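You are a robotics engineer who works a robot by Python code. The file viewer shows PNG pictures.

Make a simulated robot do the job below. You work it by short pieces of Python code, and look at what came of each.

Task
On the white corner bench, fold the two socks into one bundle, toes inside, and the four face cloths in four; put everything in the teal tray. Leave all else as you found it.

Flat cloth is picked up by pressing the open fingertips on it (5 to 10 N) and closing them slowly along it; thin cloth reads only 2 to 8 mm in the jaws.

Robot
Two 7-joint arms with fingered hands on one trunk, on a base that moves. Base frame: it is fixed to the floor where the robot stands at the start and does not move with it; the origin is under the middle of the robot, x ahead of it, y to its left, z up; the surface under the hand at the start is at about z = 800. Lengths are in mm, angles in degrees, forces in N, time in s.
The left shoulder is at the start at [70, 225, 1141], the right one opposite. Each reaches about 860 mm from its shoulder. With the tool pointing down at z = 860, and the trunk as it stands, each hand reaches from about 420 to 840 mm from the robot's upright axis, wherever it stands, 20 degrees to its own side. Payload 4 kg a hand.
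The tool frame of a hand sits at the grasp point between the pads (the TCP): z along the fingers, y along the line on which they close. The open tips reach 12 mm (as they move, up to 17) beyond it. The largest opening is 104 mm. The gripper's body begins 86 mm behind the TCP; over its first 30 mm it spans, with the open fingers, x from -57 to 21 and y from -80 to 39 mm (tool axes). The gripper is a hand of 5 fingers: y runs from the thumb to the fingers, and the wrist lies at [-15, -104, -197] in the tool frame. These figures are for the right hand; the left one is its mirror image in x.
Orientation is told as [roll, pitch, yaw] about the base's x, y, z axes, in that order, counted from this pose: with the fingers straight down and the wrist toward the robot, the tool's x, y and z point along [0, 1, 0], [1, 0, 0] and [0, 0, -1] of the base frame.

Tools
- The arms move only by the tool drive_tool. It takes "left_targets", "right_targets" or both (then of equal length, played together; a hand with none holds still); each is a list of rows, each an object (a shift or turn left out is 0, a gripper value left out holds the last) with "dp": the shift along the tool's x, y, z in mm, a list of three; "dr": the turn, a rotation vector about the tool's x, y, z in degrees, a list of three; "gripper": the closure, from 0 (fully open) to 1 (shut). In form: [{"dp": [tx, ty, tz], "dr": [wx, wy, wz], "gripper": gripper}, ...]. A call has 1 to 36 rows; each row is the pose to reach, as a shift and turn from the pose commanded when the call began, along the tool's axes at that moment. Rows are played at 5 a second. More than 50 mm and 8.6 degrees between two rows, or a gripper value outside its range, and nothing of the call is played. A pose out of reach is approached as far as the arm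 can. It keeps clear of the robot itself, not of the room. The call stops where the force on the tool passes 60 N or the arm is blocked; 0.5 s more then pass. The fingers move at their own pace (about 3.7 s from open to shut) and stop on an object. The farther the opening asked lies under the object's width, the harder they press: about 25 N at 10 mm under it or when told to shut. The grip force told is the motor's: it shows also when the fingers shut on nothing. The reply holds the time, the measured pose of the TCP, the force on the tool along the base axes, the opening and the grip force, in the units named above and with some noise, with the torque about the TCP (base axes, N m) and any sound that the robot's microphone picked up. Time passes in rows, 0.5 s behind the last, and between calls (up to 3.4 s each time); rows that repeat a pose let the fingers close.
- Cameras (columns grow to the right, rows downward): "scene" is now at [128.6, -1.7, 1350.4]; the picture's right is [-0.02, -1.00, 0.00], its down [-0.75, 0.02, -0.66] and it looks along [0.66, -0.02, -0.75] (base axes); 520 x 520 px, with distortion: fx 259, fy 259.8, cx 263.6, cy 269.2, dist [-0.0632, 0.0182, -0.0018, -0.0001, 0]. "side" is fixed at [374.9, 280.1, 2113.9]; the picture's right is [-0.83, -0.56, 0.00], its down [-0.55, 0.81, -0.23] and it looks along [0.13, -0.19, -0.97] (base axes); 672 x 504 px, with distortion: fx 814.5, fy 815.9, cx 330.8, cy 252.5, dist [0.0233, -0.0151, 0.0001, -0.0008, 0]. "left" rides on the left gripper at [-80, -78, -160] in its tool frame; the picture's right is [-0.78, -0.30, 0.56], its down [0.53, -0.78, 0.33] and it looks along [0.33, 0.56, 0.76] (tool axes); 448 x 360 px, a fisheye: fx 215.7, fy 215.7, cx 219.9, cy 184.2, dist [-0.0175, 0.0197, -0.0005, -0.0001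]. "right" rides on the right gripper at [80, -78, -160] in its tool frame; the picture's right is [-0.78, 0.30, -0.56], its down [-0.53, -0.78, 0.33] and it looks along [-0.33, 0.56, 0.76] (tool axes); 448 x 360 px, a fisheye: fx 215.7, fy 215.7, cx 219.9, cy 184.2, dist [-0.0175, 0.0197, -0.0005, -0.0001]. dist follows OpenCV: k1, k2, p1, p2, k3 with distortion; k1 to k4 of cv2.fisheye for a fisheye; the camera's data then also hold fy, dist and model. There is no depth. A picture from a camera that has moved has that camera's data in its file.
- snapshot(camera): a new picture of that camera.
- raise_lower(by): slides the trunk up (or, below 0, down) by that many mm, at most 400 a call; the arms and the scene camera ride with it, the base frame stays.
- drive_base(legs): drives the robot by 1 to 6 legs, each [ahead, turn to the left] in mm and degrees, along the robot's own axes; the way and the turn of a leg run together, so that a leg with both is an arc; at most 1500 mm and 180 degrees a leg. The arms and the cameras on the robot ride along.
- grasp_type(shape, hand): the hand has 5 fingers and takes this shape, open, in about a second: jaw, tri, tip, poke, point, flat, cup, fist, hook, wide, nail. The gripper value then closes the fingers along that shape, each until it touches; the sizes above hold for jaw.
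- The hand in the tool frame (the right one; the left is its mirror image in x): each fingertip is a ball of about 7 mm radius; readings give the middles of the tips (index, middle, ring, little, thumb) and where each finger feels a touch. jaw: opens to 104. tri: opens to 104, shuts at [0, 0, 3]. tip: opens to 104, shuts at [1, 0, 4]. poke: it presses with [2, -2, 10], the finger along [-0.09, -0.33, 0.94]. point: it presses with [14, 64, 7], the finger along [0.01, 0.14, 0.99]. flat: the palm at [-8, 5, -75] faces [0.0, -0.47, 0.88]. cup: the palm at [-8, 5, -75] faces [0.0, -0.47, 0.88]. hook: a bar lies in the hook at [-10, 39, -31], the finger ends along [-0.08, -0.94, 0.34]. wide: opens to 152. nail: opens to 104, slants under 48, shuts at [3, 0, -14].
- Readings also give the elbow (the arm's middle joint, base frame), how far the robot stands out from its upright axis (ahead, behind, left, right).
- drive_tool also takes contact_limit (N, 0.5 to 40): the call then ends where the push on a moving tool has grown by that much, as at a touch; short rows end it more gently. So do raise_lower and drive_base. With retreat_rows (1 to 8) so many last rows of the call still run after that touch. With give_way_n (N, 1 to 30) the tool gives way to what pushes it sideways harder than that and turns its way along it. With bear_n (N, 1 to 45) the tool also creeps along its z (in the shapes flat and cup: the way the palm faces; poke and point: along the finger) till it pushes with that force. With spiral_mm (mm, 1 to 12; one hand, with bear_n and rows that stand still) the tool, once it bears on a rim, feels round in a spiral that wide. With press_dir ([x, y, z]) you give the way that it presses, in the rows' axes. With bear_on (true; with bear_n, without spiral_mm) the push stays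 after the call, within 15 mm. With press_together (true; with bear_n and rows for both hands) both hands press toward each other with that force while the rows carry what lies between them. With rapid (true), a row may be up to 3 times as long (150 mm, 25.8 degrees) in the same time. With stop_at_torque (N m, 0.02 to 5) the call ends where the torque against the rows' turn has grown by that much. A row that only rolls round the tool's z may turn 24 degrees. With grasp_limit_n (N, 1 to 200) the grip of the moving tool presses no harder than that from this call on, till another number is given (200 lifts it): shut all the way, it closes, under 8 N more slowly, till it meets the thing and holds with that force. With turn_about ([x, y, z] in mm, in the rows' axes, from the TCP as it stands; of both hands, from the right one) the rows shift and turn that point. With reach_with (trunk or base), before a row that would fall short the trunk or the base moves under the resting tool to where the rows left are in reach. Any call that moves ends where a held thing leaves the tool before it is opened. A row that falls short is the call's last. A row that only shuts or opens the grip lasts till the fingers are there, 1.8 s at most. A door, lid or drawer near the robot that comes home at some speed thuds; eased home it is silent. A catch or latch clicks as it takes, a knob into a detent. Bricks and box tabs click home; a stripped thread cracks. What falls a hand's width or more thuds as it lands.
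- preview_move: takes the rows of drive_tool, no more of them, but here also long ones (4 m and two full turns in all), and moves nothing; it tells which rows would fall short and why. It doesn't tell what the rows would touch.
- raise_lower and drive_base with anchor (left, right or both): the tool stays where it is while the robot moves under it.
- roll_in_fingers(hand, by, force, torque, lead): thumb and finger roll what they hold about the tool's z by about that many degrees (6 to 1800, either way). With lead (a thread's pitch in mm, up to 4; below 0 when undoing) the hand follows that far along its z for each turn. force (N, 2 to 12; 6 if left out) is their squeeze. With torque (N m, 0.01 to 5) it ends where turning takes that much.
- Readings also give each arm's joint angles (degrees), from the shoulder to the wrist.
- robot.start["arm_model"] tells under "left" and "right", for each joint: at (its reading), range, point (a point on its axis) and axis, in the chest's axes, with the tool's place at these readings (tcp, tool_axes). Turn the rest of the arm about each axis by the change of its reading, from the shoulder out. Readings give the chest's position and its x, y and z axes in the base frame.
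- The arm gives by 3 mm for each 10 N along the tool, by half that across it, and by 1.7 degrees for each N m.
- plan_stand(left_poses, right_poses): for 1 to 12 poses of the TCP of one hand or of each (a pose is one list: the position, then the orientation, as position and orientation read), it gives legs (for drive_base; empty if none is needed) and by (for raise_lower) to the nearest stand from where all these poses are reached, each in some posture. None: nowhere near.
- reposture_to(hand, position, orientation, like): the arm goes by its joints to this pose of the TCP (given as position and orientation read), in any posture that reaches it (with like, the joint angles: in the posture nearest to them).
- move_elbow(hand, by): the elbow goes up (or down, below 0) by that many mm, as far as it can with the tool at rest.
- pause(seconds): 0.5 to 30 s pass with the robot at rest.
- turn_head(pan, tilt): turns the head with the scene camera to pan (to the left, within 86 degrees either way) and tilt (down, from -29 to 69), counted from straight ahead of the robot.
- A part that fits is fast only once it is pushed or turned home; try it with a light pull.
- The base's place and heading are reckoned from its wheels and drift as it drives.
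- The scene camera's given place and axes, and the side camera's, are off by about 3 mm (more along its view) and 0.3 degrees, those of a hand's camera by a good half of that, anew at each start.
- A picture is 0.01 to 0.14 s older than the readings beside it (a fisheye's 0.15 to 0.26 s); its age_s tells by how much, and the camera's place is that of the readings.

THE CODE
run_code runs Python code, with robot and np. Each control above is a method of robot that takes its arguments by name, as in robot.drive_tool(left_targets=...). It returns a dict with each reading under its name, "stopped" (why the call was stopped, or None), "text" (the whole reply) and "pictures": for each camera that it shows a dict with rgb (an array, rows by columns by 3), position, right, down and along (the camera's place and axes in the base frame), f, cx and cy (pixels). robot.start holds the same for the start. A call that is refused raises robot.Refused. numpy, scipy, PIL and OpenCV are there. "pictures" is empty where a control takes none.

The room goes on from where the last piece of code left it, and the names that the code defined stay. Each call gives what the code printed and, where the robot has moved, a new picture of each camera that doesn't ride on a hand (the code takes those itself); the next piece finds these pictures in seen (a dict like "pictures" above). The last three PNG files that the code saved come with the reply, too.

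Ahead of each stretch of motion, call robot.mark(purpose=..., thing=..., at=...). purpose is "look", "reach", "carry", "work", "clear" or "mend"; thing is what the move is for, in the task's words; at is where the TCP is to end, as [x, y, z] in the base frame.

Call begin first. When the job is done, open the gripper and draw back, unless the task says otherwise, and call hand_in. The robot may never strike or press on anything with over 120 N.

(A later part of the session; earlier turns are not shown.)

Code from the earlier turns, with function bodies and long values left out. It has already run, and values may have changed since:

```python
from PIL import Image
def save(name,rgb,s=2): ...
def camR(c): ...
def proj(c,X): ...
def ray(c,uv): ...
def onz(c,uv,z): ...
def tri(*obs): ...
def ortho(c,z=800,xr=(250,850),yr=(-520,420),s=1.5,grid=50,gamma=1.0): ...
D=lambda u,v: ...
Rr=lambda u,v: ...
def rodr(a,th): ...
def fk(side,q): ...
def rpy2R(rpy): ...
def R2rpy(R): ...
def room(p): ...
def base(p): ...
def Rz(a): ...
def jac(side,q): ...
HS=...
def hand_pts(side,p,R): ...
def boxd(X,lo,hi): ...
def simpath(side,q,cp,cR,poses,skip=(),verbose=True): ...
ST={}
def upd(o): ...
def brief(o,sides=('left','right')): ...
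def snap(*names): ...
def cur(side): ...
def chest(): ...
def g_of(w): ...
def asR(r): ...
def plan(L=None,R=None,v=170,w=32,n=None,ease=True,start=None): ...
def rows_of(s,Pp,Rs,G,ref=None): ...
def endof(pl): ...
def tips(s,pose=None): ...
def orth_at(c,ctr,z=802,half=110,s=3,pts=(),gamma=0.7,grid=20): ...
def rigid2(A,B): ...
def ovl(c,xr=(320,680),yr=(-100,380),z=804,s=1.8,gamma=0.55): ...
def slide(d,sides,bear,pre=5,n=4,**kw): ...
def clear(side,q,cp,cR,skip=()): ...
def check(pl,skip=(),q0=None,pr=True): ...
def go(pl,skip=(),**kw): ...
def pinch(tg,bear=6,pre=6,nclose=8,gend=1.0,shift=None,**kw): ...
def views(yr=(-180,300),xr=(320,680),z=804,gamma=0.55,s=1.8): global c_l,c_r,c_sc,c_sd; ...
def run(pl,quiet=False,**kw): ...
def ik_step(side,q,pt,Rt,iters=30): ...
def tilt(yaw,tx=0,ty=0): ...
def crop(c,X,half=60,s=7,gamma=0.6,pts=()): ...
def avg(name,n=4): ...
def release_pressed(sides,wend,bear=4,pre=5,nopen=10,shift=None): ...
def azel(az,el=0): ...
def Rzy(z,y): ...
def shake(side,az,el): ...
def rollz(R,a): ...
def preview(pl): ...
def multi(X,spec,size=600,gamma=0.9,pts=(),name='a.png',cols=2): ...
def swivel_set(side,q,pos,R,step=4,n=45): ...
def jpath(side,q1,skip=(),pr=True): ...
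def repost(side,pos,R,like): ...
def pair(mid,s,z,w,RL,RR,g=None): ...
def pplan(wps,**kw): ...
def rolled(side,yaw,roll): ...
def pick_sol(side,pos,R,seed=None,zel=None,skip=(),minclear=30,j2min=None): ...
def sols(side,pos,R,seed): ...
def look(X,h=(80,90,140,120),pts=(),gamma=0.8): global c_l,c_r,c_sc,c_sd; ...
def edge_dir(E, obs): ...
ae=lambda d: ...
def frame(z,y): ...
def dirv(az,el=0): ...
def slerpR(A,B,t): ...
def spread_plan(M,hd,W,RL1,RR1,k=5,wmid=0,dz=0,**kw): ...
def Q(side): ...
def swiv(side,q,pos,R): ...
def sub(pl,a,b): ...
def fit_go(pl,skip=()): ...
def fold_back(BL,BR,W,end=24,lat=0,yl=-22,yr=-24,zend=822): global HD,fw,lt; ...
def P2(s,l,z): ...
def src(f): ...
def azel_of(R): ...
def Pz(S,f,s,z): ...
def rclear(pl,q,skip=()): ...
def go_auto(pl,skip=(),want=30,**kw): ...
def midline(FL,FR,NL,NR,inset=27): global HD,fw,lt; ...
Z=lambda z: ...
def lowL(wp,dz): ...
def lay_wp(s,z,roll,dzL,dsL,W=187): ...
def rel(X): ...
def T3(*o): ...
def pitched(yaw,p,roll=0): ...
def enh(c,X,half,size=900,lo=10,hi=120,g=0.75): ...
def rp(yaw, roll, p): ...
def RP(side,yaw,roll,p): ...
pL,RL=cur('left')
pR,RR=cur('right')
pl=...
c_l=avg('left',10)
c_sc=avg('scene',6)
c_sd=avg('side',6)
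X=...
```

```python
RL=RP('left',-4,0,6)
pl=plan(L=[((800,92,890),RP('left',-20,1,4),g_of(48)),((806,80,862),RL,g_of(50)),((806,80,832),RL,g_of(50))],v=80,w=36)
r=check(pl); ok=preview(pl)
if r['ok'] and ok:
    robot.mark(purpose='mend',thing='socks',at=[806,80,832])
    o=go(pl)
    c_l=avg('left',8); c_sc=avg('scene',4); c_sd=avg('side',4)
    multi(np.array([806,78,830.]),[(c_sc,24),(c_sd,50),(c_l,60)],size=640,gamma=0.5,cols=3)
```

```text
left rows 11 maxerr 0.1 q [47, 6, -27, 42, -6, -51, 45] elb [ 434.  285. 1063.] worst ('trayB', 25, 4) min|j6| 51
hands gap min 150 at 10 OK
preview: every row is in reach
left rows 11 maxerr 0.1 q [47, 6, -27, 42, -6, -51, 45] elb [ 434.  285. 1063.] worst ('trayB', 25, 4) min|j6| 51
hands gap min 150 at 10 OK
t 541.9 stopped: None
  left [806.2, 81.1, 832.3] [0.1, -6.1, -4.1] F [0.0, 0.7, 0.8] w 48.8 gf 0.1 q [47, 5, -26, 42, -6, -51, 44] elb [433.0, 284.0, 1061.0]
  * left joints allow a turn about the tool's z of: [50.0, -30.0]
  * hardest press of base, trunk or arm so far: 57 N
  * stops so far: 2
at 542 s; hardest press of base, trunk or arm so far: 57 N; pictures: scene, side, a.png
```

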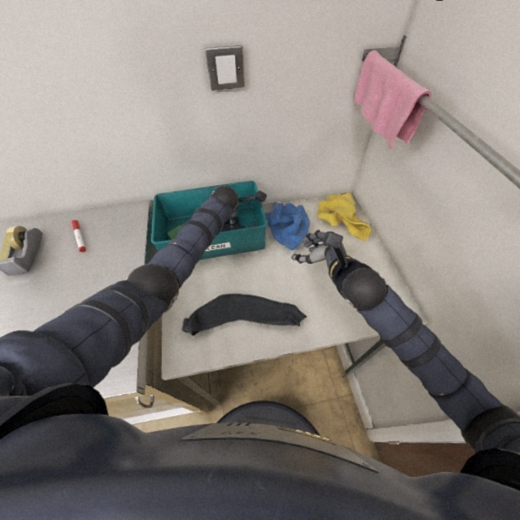

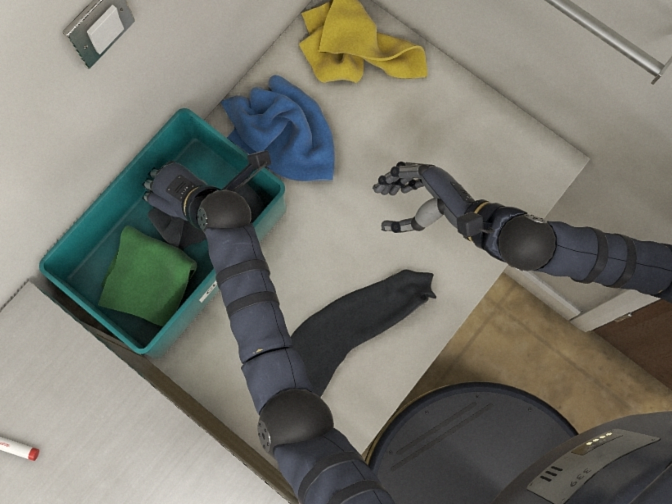

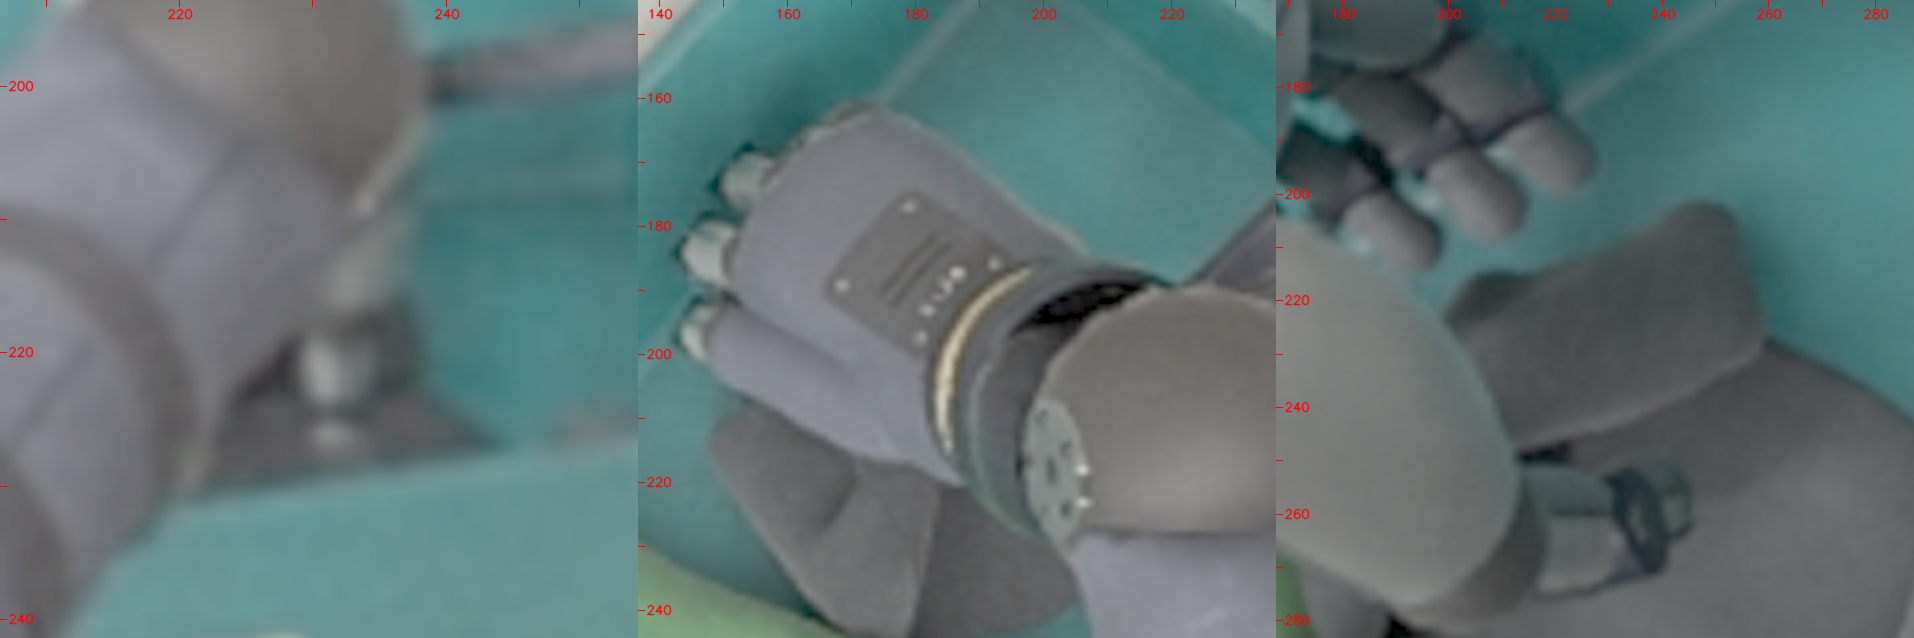

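```python
pL,RL=cur('left')
robot.mark(purpose='mend',thing='socks',at=[806,79,828])
pl=plan(L=[((806,79.5,828),RP('left',-4,0,4),g_of(42)),((806,79.5,828),RP('left',-4,0,4),1.0)],n=11,ease=False)
o=go(pl,grasp_limit_n=16)
pl=plan(L=[((795,86,920),RP('left',-10,5,4),None),((740,88,1120),rolled('left',-20,26),None),((690,90,1295),rolled('left',-24,44),None),((610,112,1348),rolled('left',-24,50),None),((550,135,1350),rolled('left',-24,50),None)],v=150,w=28)
r=check(pl); ok=preview(pl)
if r['ok'] and ok and ST['left_grip_width']>4:
    robot.mark(purpose='mend',thing='socks',at=[550,135,1350])
    o=go(pl)
```

```text
left rows 11 maxerr 0.1 q [49, 5, -26, 39, -5, -51, 43] elb [ 437.  277. 1069.] worst ('trayB', 26, 1) min|j6| 51
hands gap min 153 at 0 OK
t 545.1 stopped: None
  left [806.5, 79.1, 828.0] [0.0, -4.2, -4.1] F [-0.6, 0.4, 0.8] w 10.4 gf 16.2 q [49, 4, -26, 38, -5, -50, 43] elb [437.0, 277.0, 1069.0]
  * left_mean force: [-0.66, 0.32, 0.78]
  * right_mean force: [0.0, -1.67, -0.95]
  * left joints allow a turn about the tool's z of: [50.0, -20.0]
  * hardest press of base, trunk or arm so far: 57 N
  * stops so far: 2
left rows 24 maxerr 0.1 q [64, 21, 3, 114, 67, -115, 66] elb [ 503.  360. 1157.] worst ('trayB', 26, 0) min|j6| 52
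hands gap min 156 at 0 OK
preview: every row is in reach
left rows 24 maxerr 0.1 q [64, 21, 3, 114, 67, -115, 66] elb [ 503.  360. 1157.] worst ('trayB', 26, 0) min|j6| 52
hands gap min 156 at 0 OK
t 550.4 stopped: None
  left [548.9, 133.2, 1349.8] [-50.1, -0.1, -23.8] F [3.5, 0.7, 0.4] w 6.7 gf 15.9 q [65, 38, -10, 115, 79, -98, 72] elb [500.0, 447.0, 1181.0]
  * left joints allow a turn about the tool's z of: [160.0, -140.0]
  * hardest press of base, trunk or arm so far: 57 N
  * stops so far: 2
at 550 s; hardest press of base, trunk or arm so far: 57 N; pictures: scene, side
```

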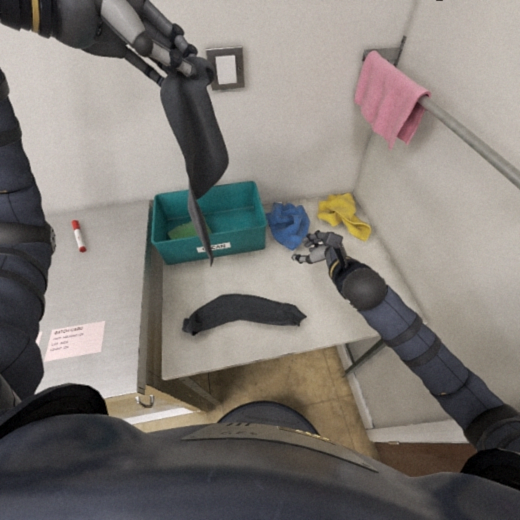

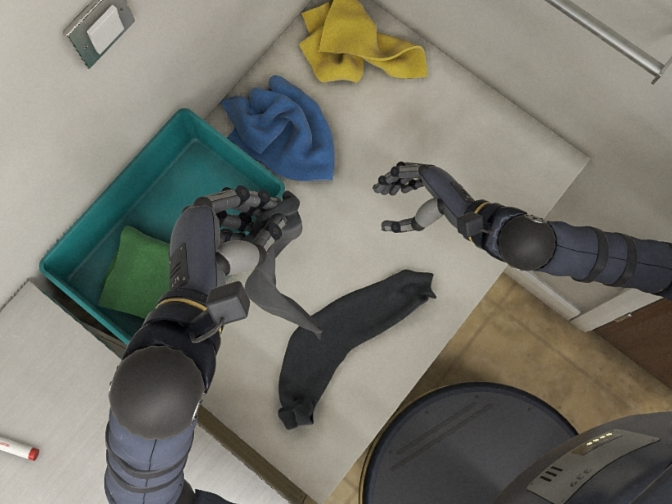

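```python
look(np.array([530,140,1130.]),h=(125,100,110,200),gamma=0.55)
```

```text
at 553 s; hardest press of base, trunk or arm so far: 57 N; pictures: a.png
```

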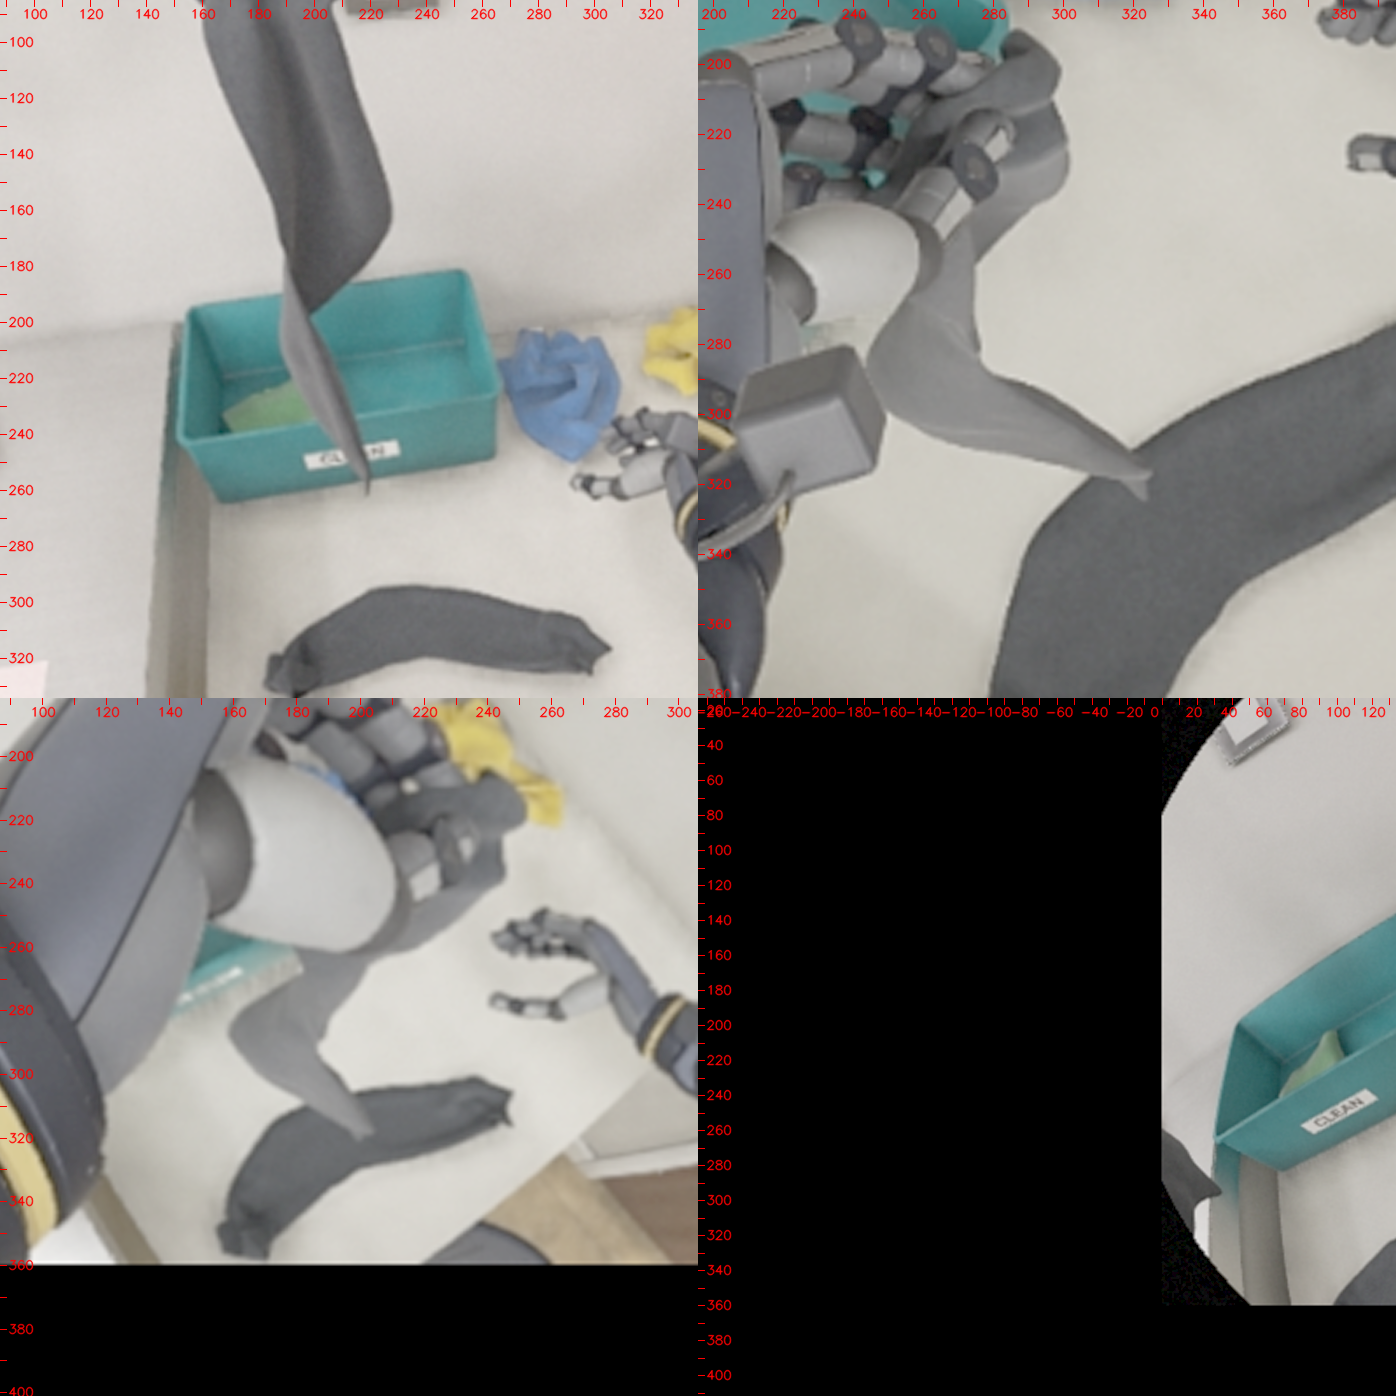

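```python
c_sc,c_sd,c_l,c_r=avg('scene',5),avg('side',5),avg('left',5),avg('right',5)
X,e=tri((c_sc,(219,261)),(c_sd,(324,320)),(c_r,(33,296))); print(X.round(),e)
print('back flange',tri((c_sc,(227,160)),(c_sd,(301,228))))
print('sole',tri((c_sc,(188,212)),(c_sd,(245,285)),(c_l,(159,286))))
X=X+[10,5,25]
Image.fromarray(np.vstack([np.hstack([enh(c_sc,X,30,640,hi=150),enh(c_sd,X,45,640,hi=160)]),np.hstack([enh(c_l,X,40,640,hi=170),enh(c_r,X,55,640,hi=150)])])).save('a.png')
Image.fromarray(enh(c_sc,(550,125,1270),85,900,hi=130)).save('b.png')
```

```text
[ 496.  145. 1017.] [2.9, 8.1, 13.9]
back flange (array([ 548. ,   98.3, 1217.4]), [0.6, 0.9])
sole (array([ 584.4,  182.7, 1092.7]), [4.0, 7.0, 0.4])
at 553 s; hardest press of base, trunk or arm so far: 57 N; pictures: a.png, b.png
```

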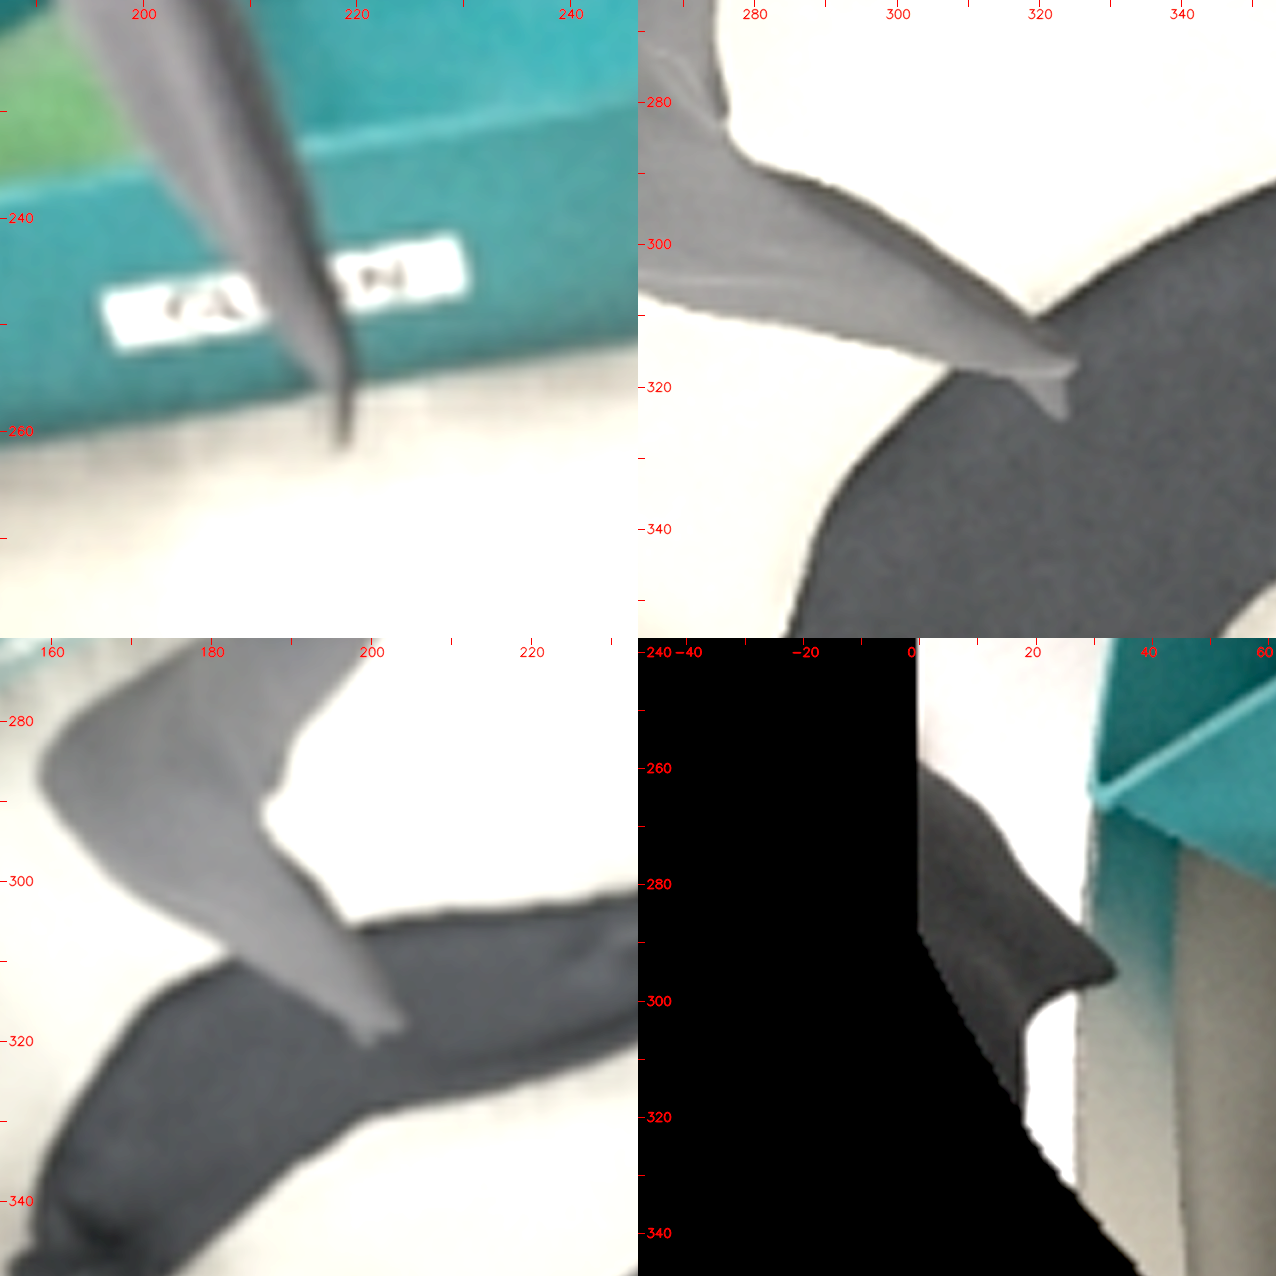

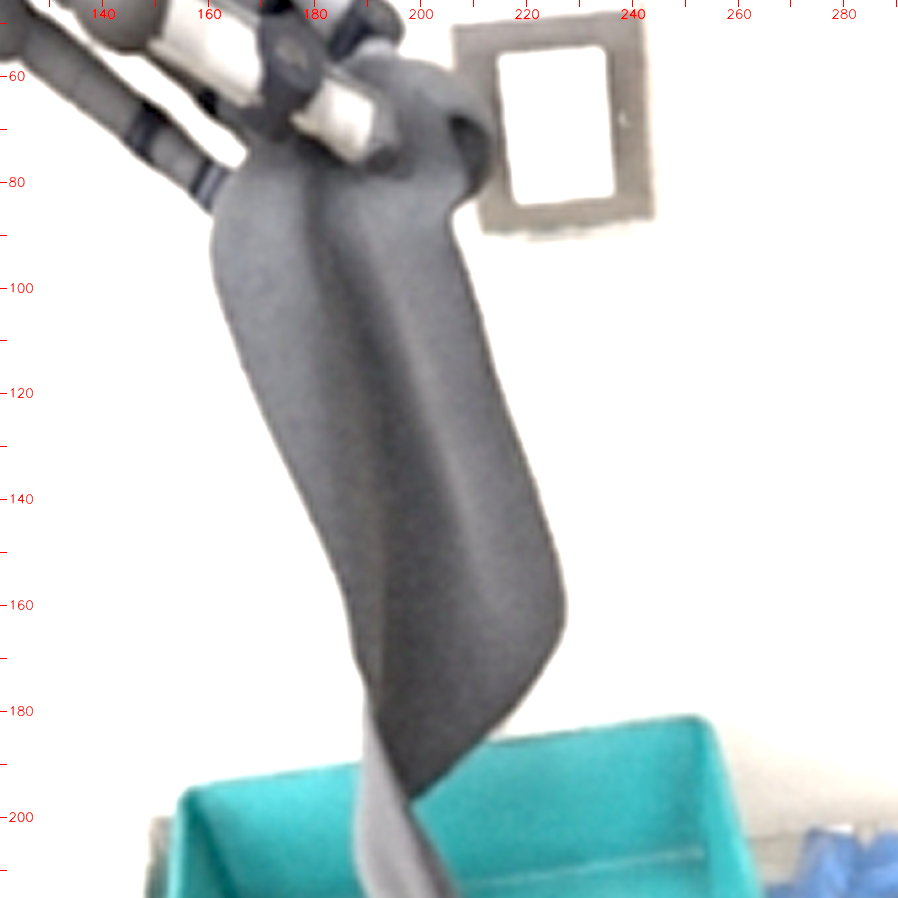

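```python
Rg=shake('right',42,-28); G=np.array([503,148,1046.])
pre=G-Rg[:,2]*52+[0,6,0]
pl=plan(R=[((465,40,1035),shake('right',44,-32),g_of(44)),(pre,Rg,g_of(48))],v=120)
r=check(pl); ok=preview(pl); print(rclear(pl,Q('right'),()))
if r['ok'] and ok:
    robot.mark(purpose='mend',thing='socks',at=pre.round().tolist())
    o=go(pl)
    look(G,h=(35,50,50,70),gamma=0.55,pts=[G])
```

```text
right rows 11 maxerr 0.1 q [20, 8, -62, 130, -21, -78, 111] elb [ 110. -120.  969.] worst ('wallR', 44, 0) min|j6| 58
hands gap min 203 at 10 OK
preview: every row is in reach
44
right rows 11 maxerr 0.1 q [20, 8, -62, 130, -21, -78, 111] elb [ 110. -120.  969.] worst ('wallR', 44, 0) min|j6| 58
hands gap min 203 at 10 OK
t 556.1 stopped: None
  right [468.5, 122.5, 1070.7] [62.2, 0.1, -48.1] F [1.0, -2.8, -0.9] w 45.9 gf 0.1 q [14, 4, -57, 130, -22, -76, 104] elb [88.0, -88.0, 955.0]
  * right joints allow a turn about the tool's z of: [20.0, -360.0]
  * hardest press of base, trunk or arm so far: 57 N
  * stops so far: 2
at 556 s; hardest press of base, trunk or arm so far: 57 N; pictures: scene, side, a.png
```

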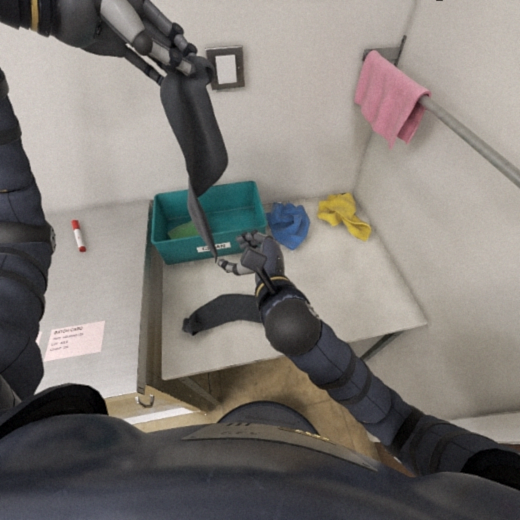

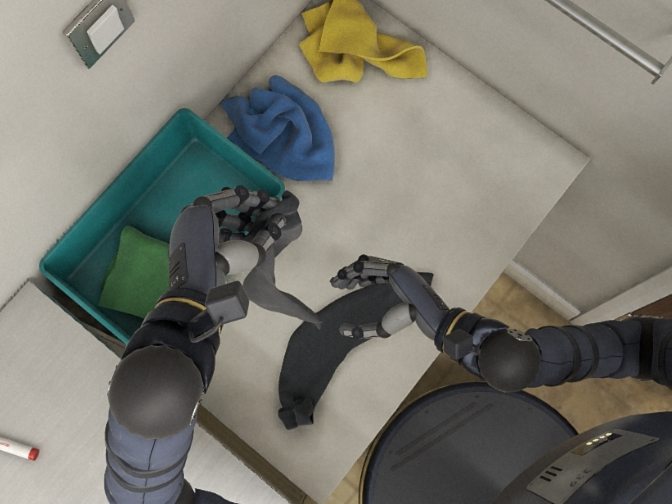

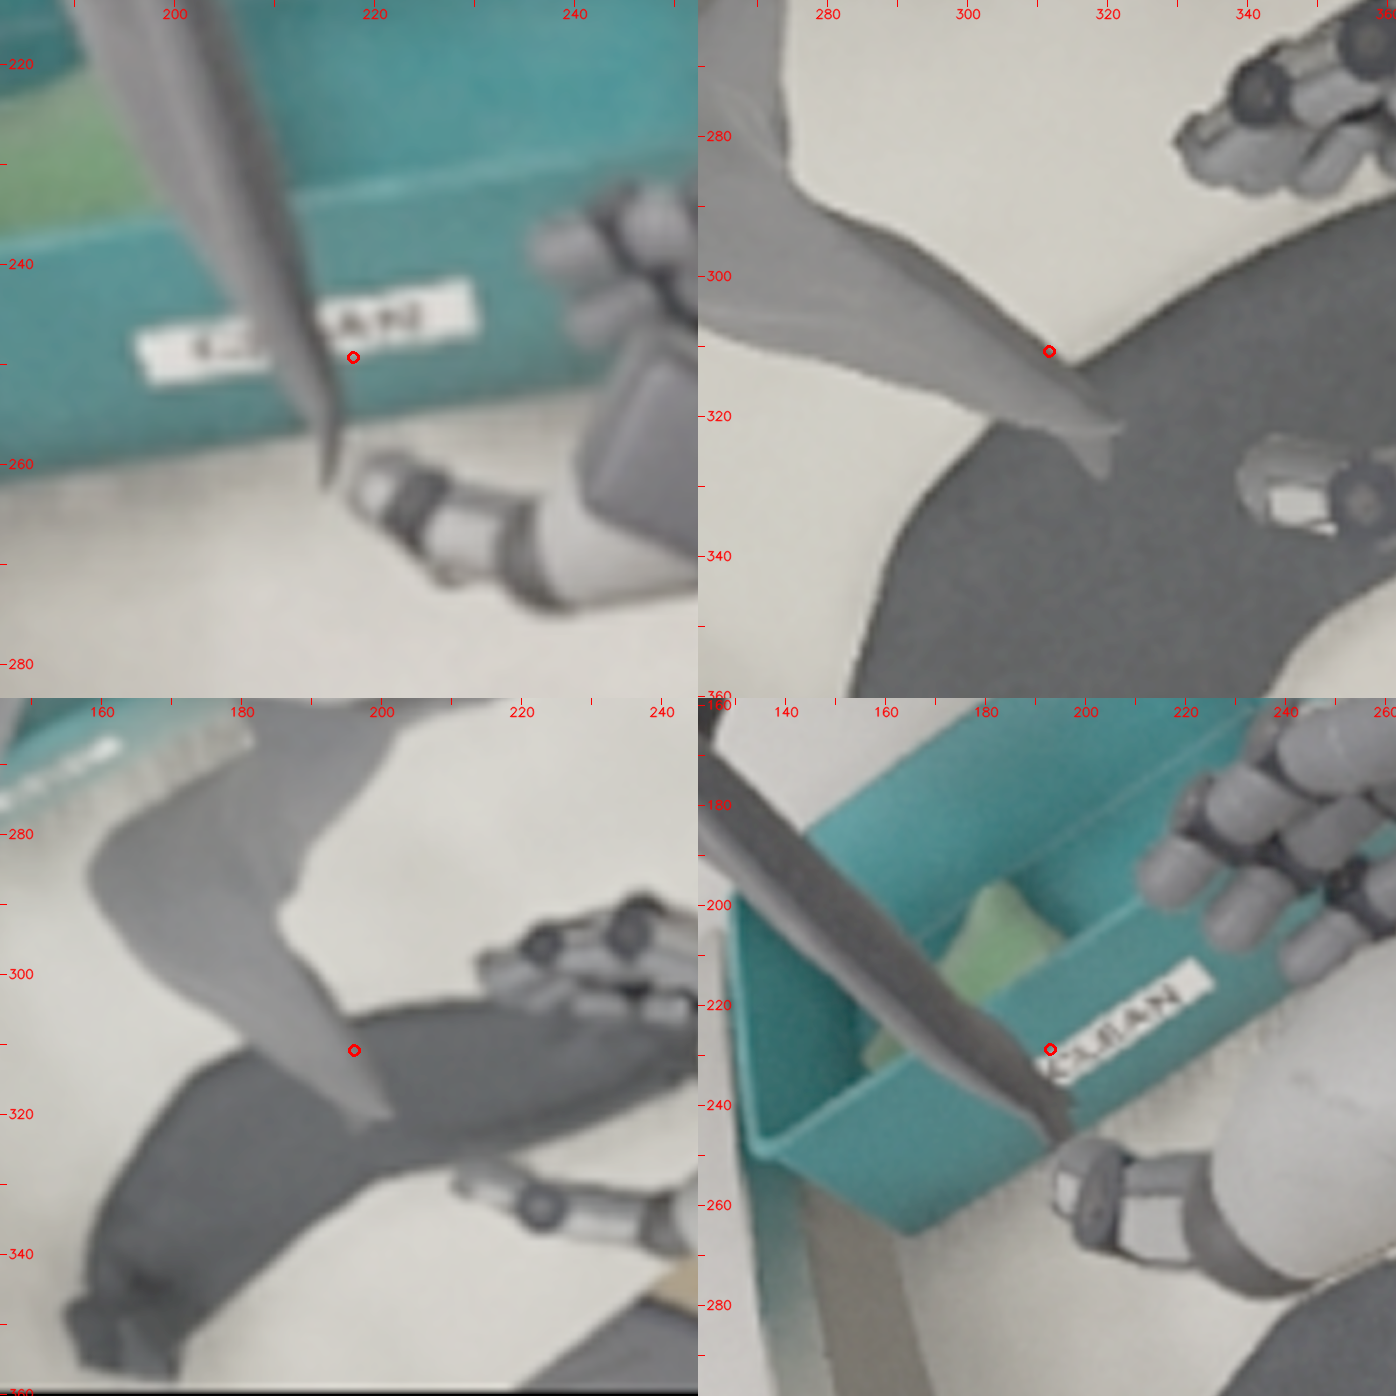

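```python
print(tri((c_sd,(322,322)),(c_r,(197.5,240)),(c_l,(202,320.5))))
print(tri((c_sd,(319,329)),(c_r,(197,247)),(c_sc,(215,263)),(c_l,(197,322))))
print(tri((c_sd,(322,322)),(c_r,(197,247)),(c_sc,(215,263))))
print(tri((c_sd,(319,329)),(c_r,(197.5,240))))
print(tri((c_sd,(292,295)),(c_r,(176,220))))
```

```text
(array([ 481.7,  151.6, 1049.8]), [1.6, 2.8, 1.2])
(array([ 483.1,  159.7, 1033.8]), [1.3, 5.0, 1.6, 0.6])
(array([ 483.2,  156. , 1035.8]), [3.5, 2.9, 3.0])
(array([ 484.5,  156.1, 1043.8]), [5.1, 6.3])
(array([ 533.1,  153.3, 1049.4]), [6.2, 6.8])
at 556 s; hardest press of base, trunk or arm so far: 57 N; pictures: none, as the robot has not moved
```

```python
G=np.array([503,161,1056.])
pl=plan(R=[((476,146,1070),Rg,g_of(48)),(G,Rg,g_of(46)),(G,Rg,1.0),(G,Rg,1.0)],v=55)
pl={'right':tuple(np.concatenate([a,a[-1:],a[-1:]]) for a in map(np.array,pl['right']))}
robot.mark(purpose='mend',thing='socks',at=G.round().tolist())
o=go(pl,grasp_limit_n=14)
look(G+[10,10,40],h=(45,60,60,80),gamma=0.55)
```

```text
right rows 16 maxerr 0.1 q [31, 5, -71, 119, -20, -79, 124] elb [ 167. -126.  995.] worst ('wallR', 135, 2) min|j6| 77
hands gap min 182 at 6 OK
t 561.3 stopped: None
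  right [503.1, 161.0, 1056.6] [62.2, 0.1, -48.1] F [-1.3, -2.7, -0.5] w 8.5 gf 13.4 q [17, -1, -61, 119, -25, -73, 109] elb [118.0, -67.0, 962.0]
  * left_mean force: [3.26, 1.51, 0.46]
  * right_mean force: [-1.28, -2.63, -0.48]
  * right joints allow a turn about the tool's z of: [10.0, -360.0]
  * hardest press of base, trunk or arm so far: 57 N
  * stops so far: 2
at 561 s; hardest press of base, trunk or arm so far: 57 N; pictures: scene, side, a.png
```

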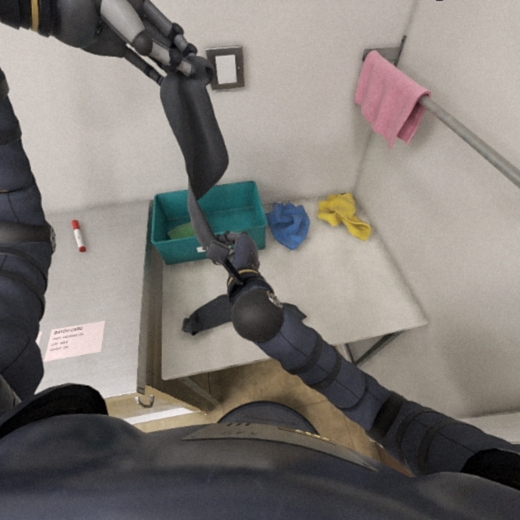

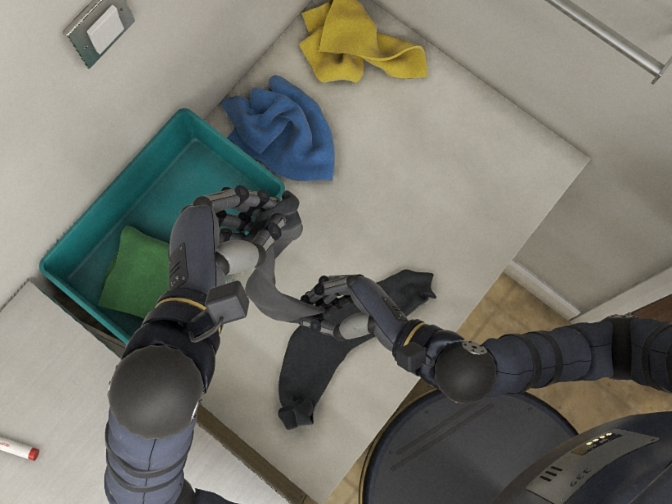

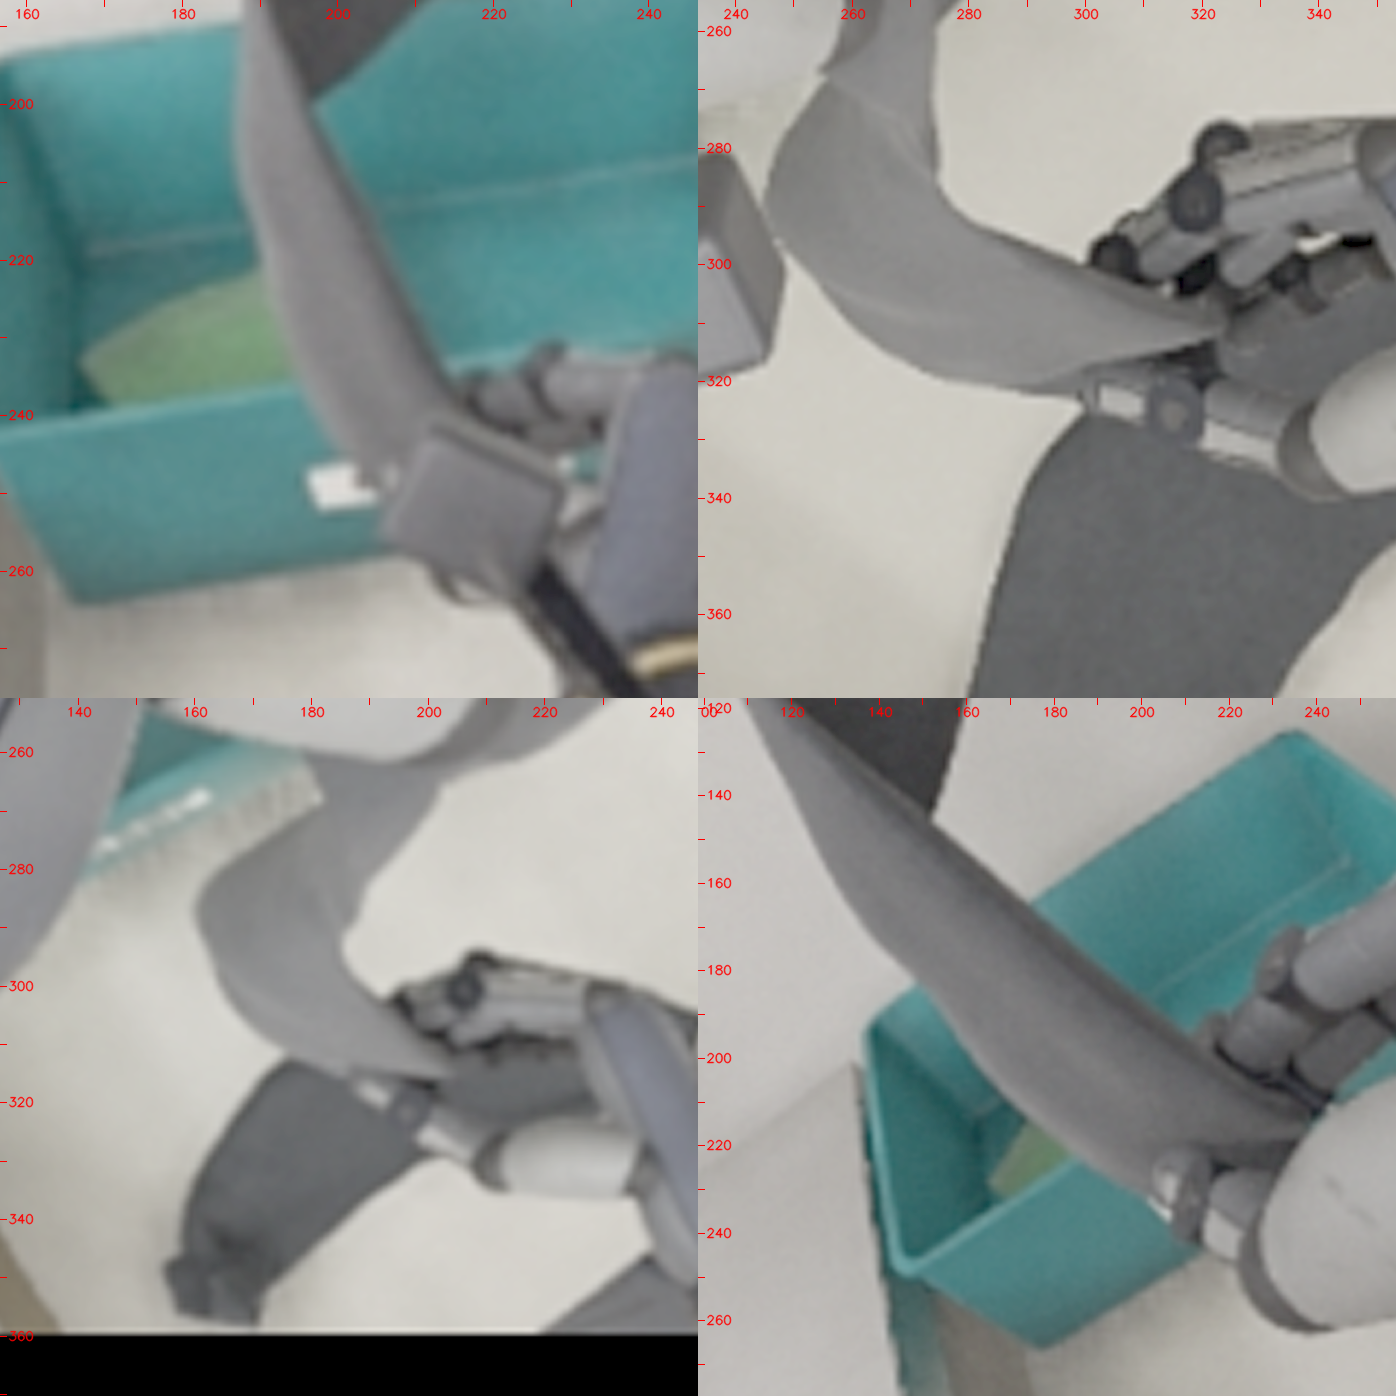

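```python
pl=spread_plan((550,122,960),-10,296,rolled('left',-12,32),rolled('right',-34,26),wmid=8,w=24)
r=check(pl); ok=preview(pl); print(rclear(pl,Q('right'),()))
if ok:
    robot.mark(purpose='mend',thing='socks',at=pl['left'][0][-1].round().tolist())
    o=go_auto(pl,want=25)
    look((548,125,925),h=(75,120,150,150),gamma=0.55)
```

```text
left rows 14 maxerr 0.2 q [-9, 35, 13, 123, 51, -68, 33] elb [ 250.  553. 1007.] worst ('counter', 41, 11) min|j6| 68
right rows 14 maxerr 0.2 q [37, 22, -54, 110, 16, -78, 80] elb [ 145. -223. 1031.] worst ('wallR', 41, 12) min|j6| 71
hands gap min 180 at 1 OK
preview: every row is in reach
41
left rows 14 maxerr 0.2 q [-9, 35, 13, 123, 51, -68, 33] elb [ 250.  553. 1007.] worst ('counter', 41, 11) min|j6| 68
right rows 14 maxerr 0.2 q [37, 22, -54, 110, 16, -78, 80] elb [ 145. -223. 1031.] worst ('wallR', 41, 12) min|j6| 71
hands gap min 180 at 1 OK
t 565.3 stopped: None
  left [576.0, 269.0, 961.9] [-31.6, 0.0, -12.0] F [1.8, 0.3, 0.2] w 6.7 gf 16.0 q [-9, 35, 14, 123, 51, -69, 32] elb [250.0, 552.0, 1006.0]
  right [525.1, -23.9, 960.1] [26.2, -0.2, -33.8] F [-0.9, 0.2, -0.1] w 7.8 gf 14.3 q [36, 22, -53, 110, 16, -78, 79] elb [144.0, -222.0, 1029.0]
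  * left joints allow a turn about the tool's z of: [200.0, -130.0]
  * right joints allow a turn about the tool's z of: [100.0, -60.0]
  * hardest press of base, trunk or arm so far: 57 N
  * stops so far: 2
at 565 s; hardest press of base, trunk or arm so far: 57 N; pictures: scene, side, a.png
```

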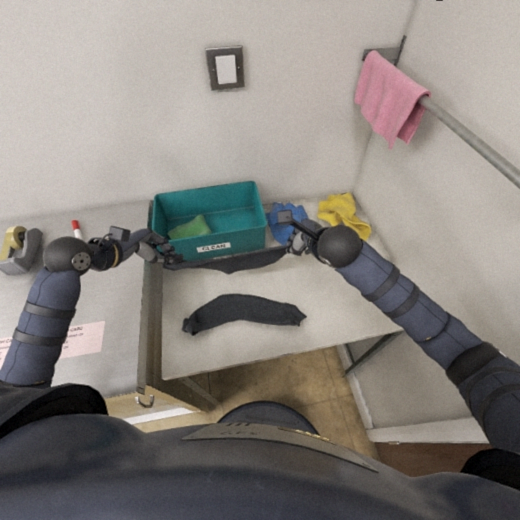

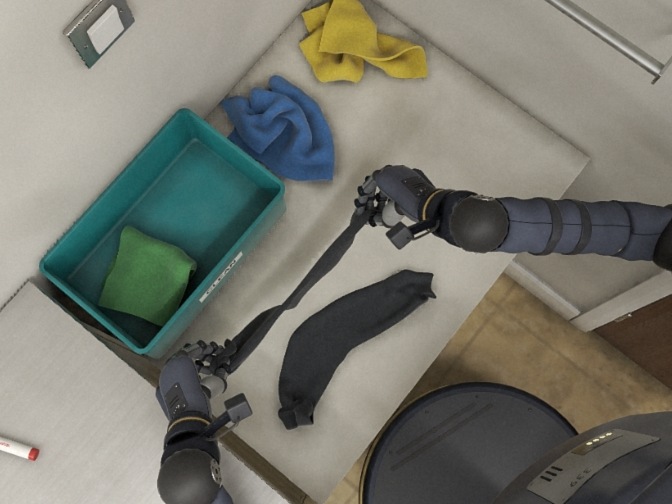

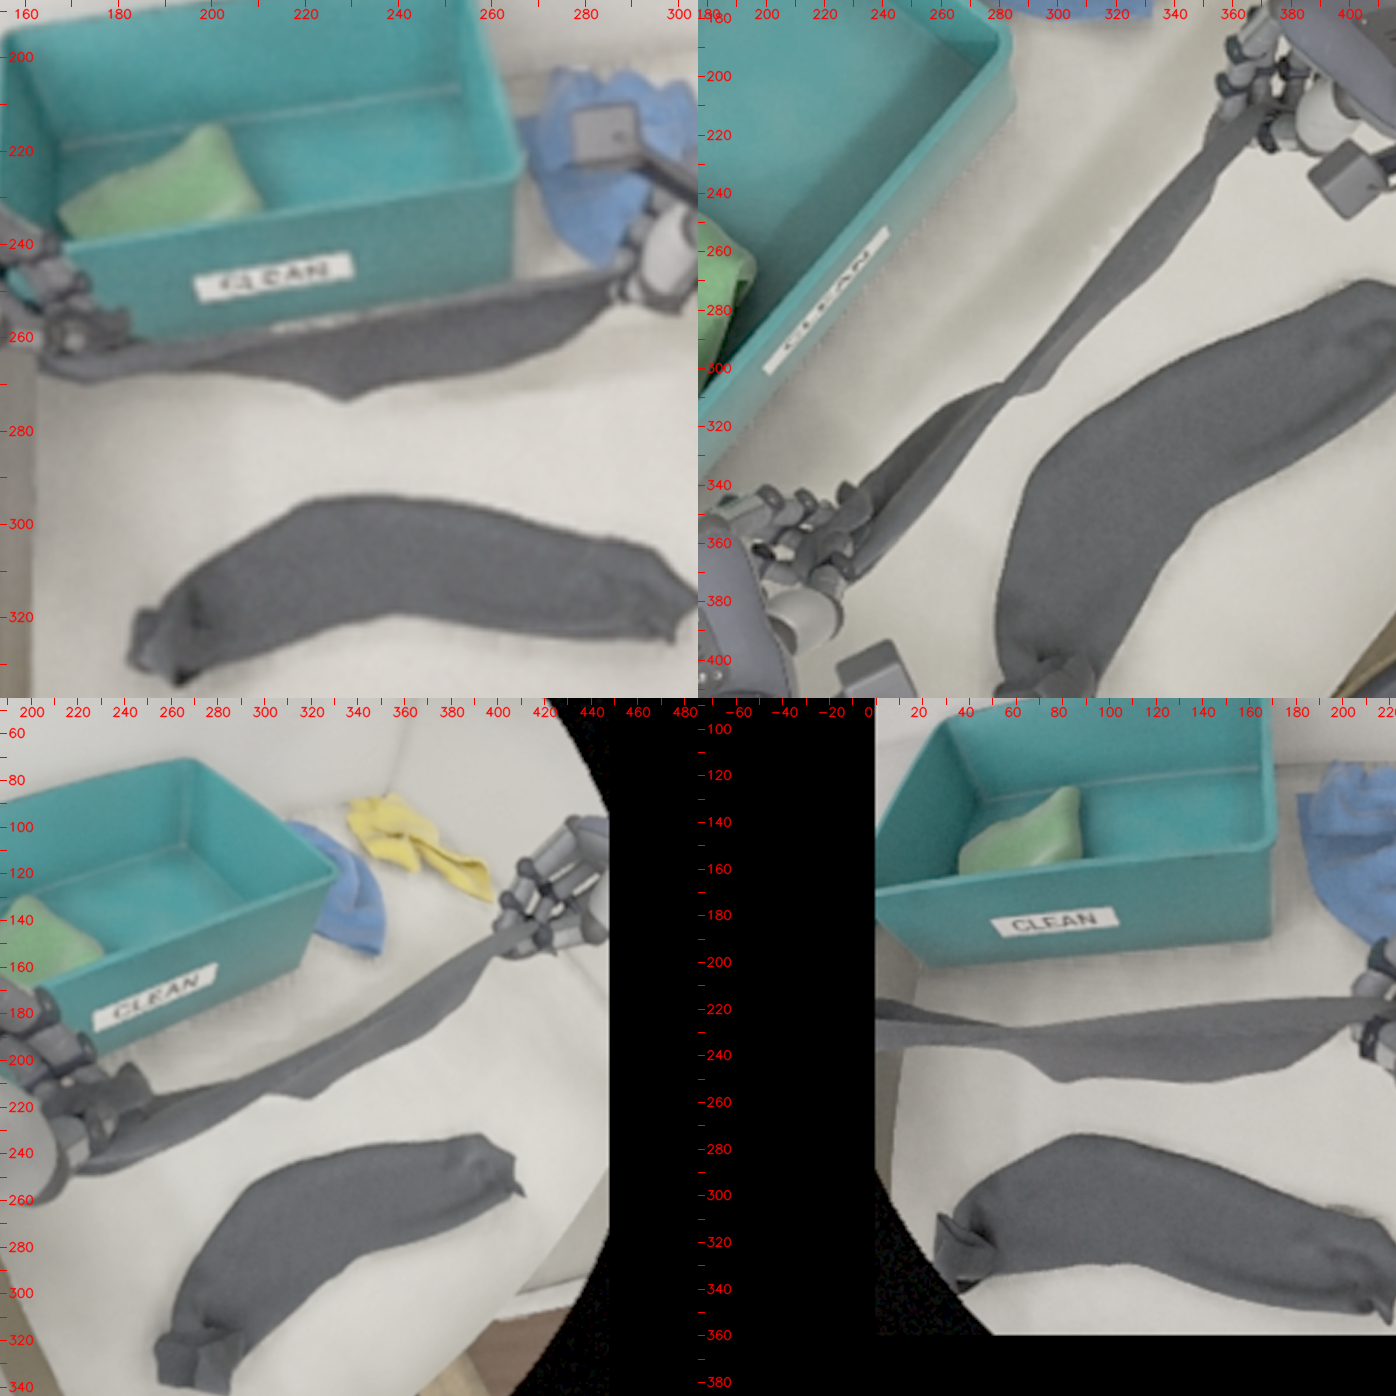

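```python
print(tri((c_sd,(293,307)),(c_sc,(228,273)),(c_r,(80,252)),(c_l,(318,216))))
HD=-10; fw=dirv(HD); lt=dirv(HD+90); M0=np.array([551,121.])
wps=[pair(M0,s,z,W,RP('left',-12,rl,p),RP('right',yr,rr,p)) for s,z,W,rl,rr,yr,p in [(-14,938,296,27,22,-33,0),(-30,912,296,22,18,-31,1),(-60,886,296,16,14,-29,4),(-88,856,296,11,11,-27,6),(-104,835,296,8,10,-26,7)]]
pl=pplan(wps,v=85)
robot.mark(purpose='mend',thing='socks',at=pl['left'][0][-1].round().tolist())
o=go_auto(pl,want=22)
views(yr=(-120,360),xr=(330,660),gamma=0.4)
```

```text
(array([548.3, 138.1, 880.5]), [0.7, 1.1, 2.4, 1.0])
left rows 12 maxerr 0.1 q [-32, 20, 1, 130, 4, -53, 30] elb [ 105.  531. 1001.] worst ('counter', 6, 11) min|j6| 53
right rows 12 maxerr 0.1 q [24, 27, -70, 114, -9, -75, 81] elb [  73. -220. 1001.] worst ('wallR', 39, 9) min|j6| 75
hands gap min 107 at 11 OK
t 568.1 stopped: None
  left [473.0, 285.0, 834.9] [-8.0, -6.8, -12.2] F [0.3, 0.7, 0.6] w 6.7 gf 15.7 q [-32, 20, 1, 130, 5, -53, 30] elb [104.0, 531.0, 1001.0]
  right [422.2, -7.0, 835.4] [9.6, -6.7, -26.0] F [0.2, 0.0, -0.4] w 7.8 gf 14.5 q [25, 27, -71, 114, -8, -76, 81] elb [75.9, -222.0, 1002.0]
  * left joints allow a turn about the tool's z of: [60.0, -40.0]
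  * right joints allow a turn about the tool's z of: [70.0, -360.0]
  * hardest press of base, trunk or arm so far: 57 N
  * stops so far: 2
at 568 s; hardest press of base, trunk or arm so far: 57 N; pictures: scene, side, hands.png, o1.png
```

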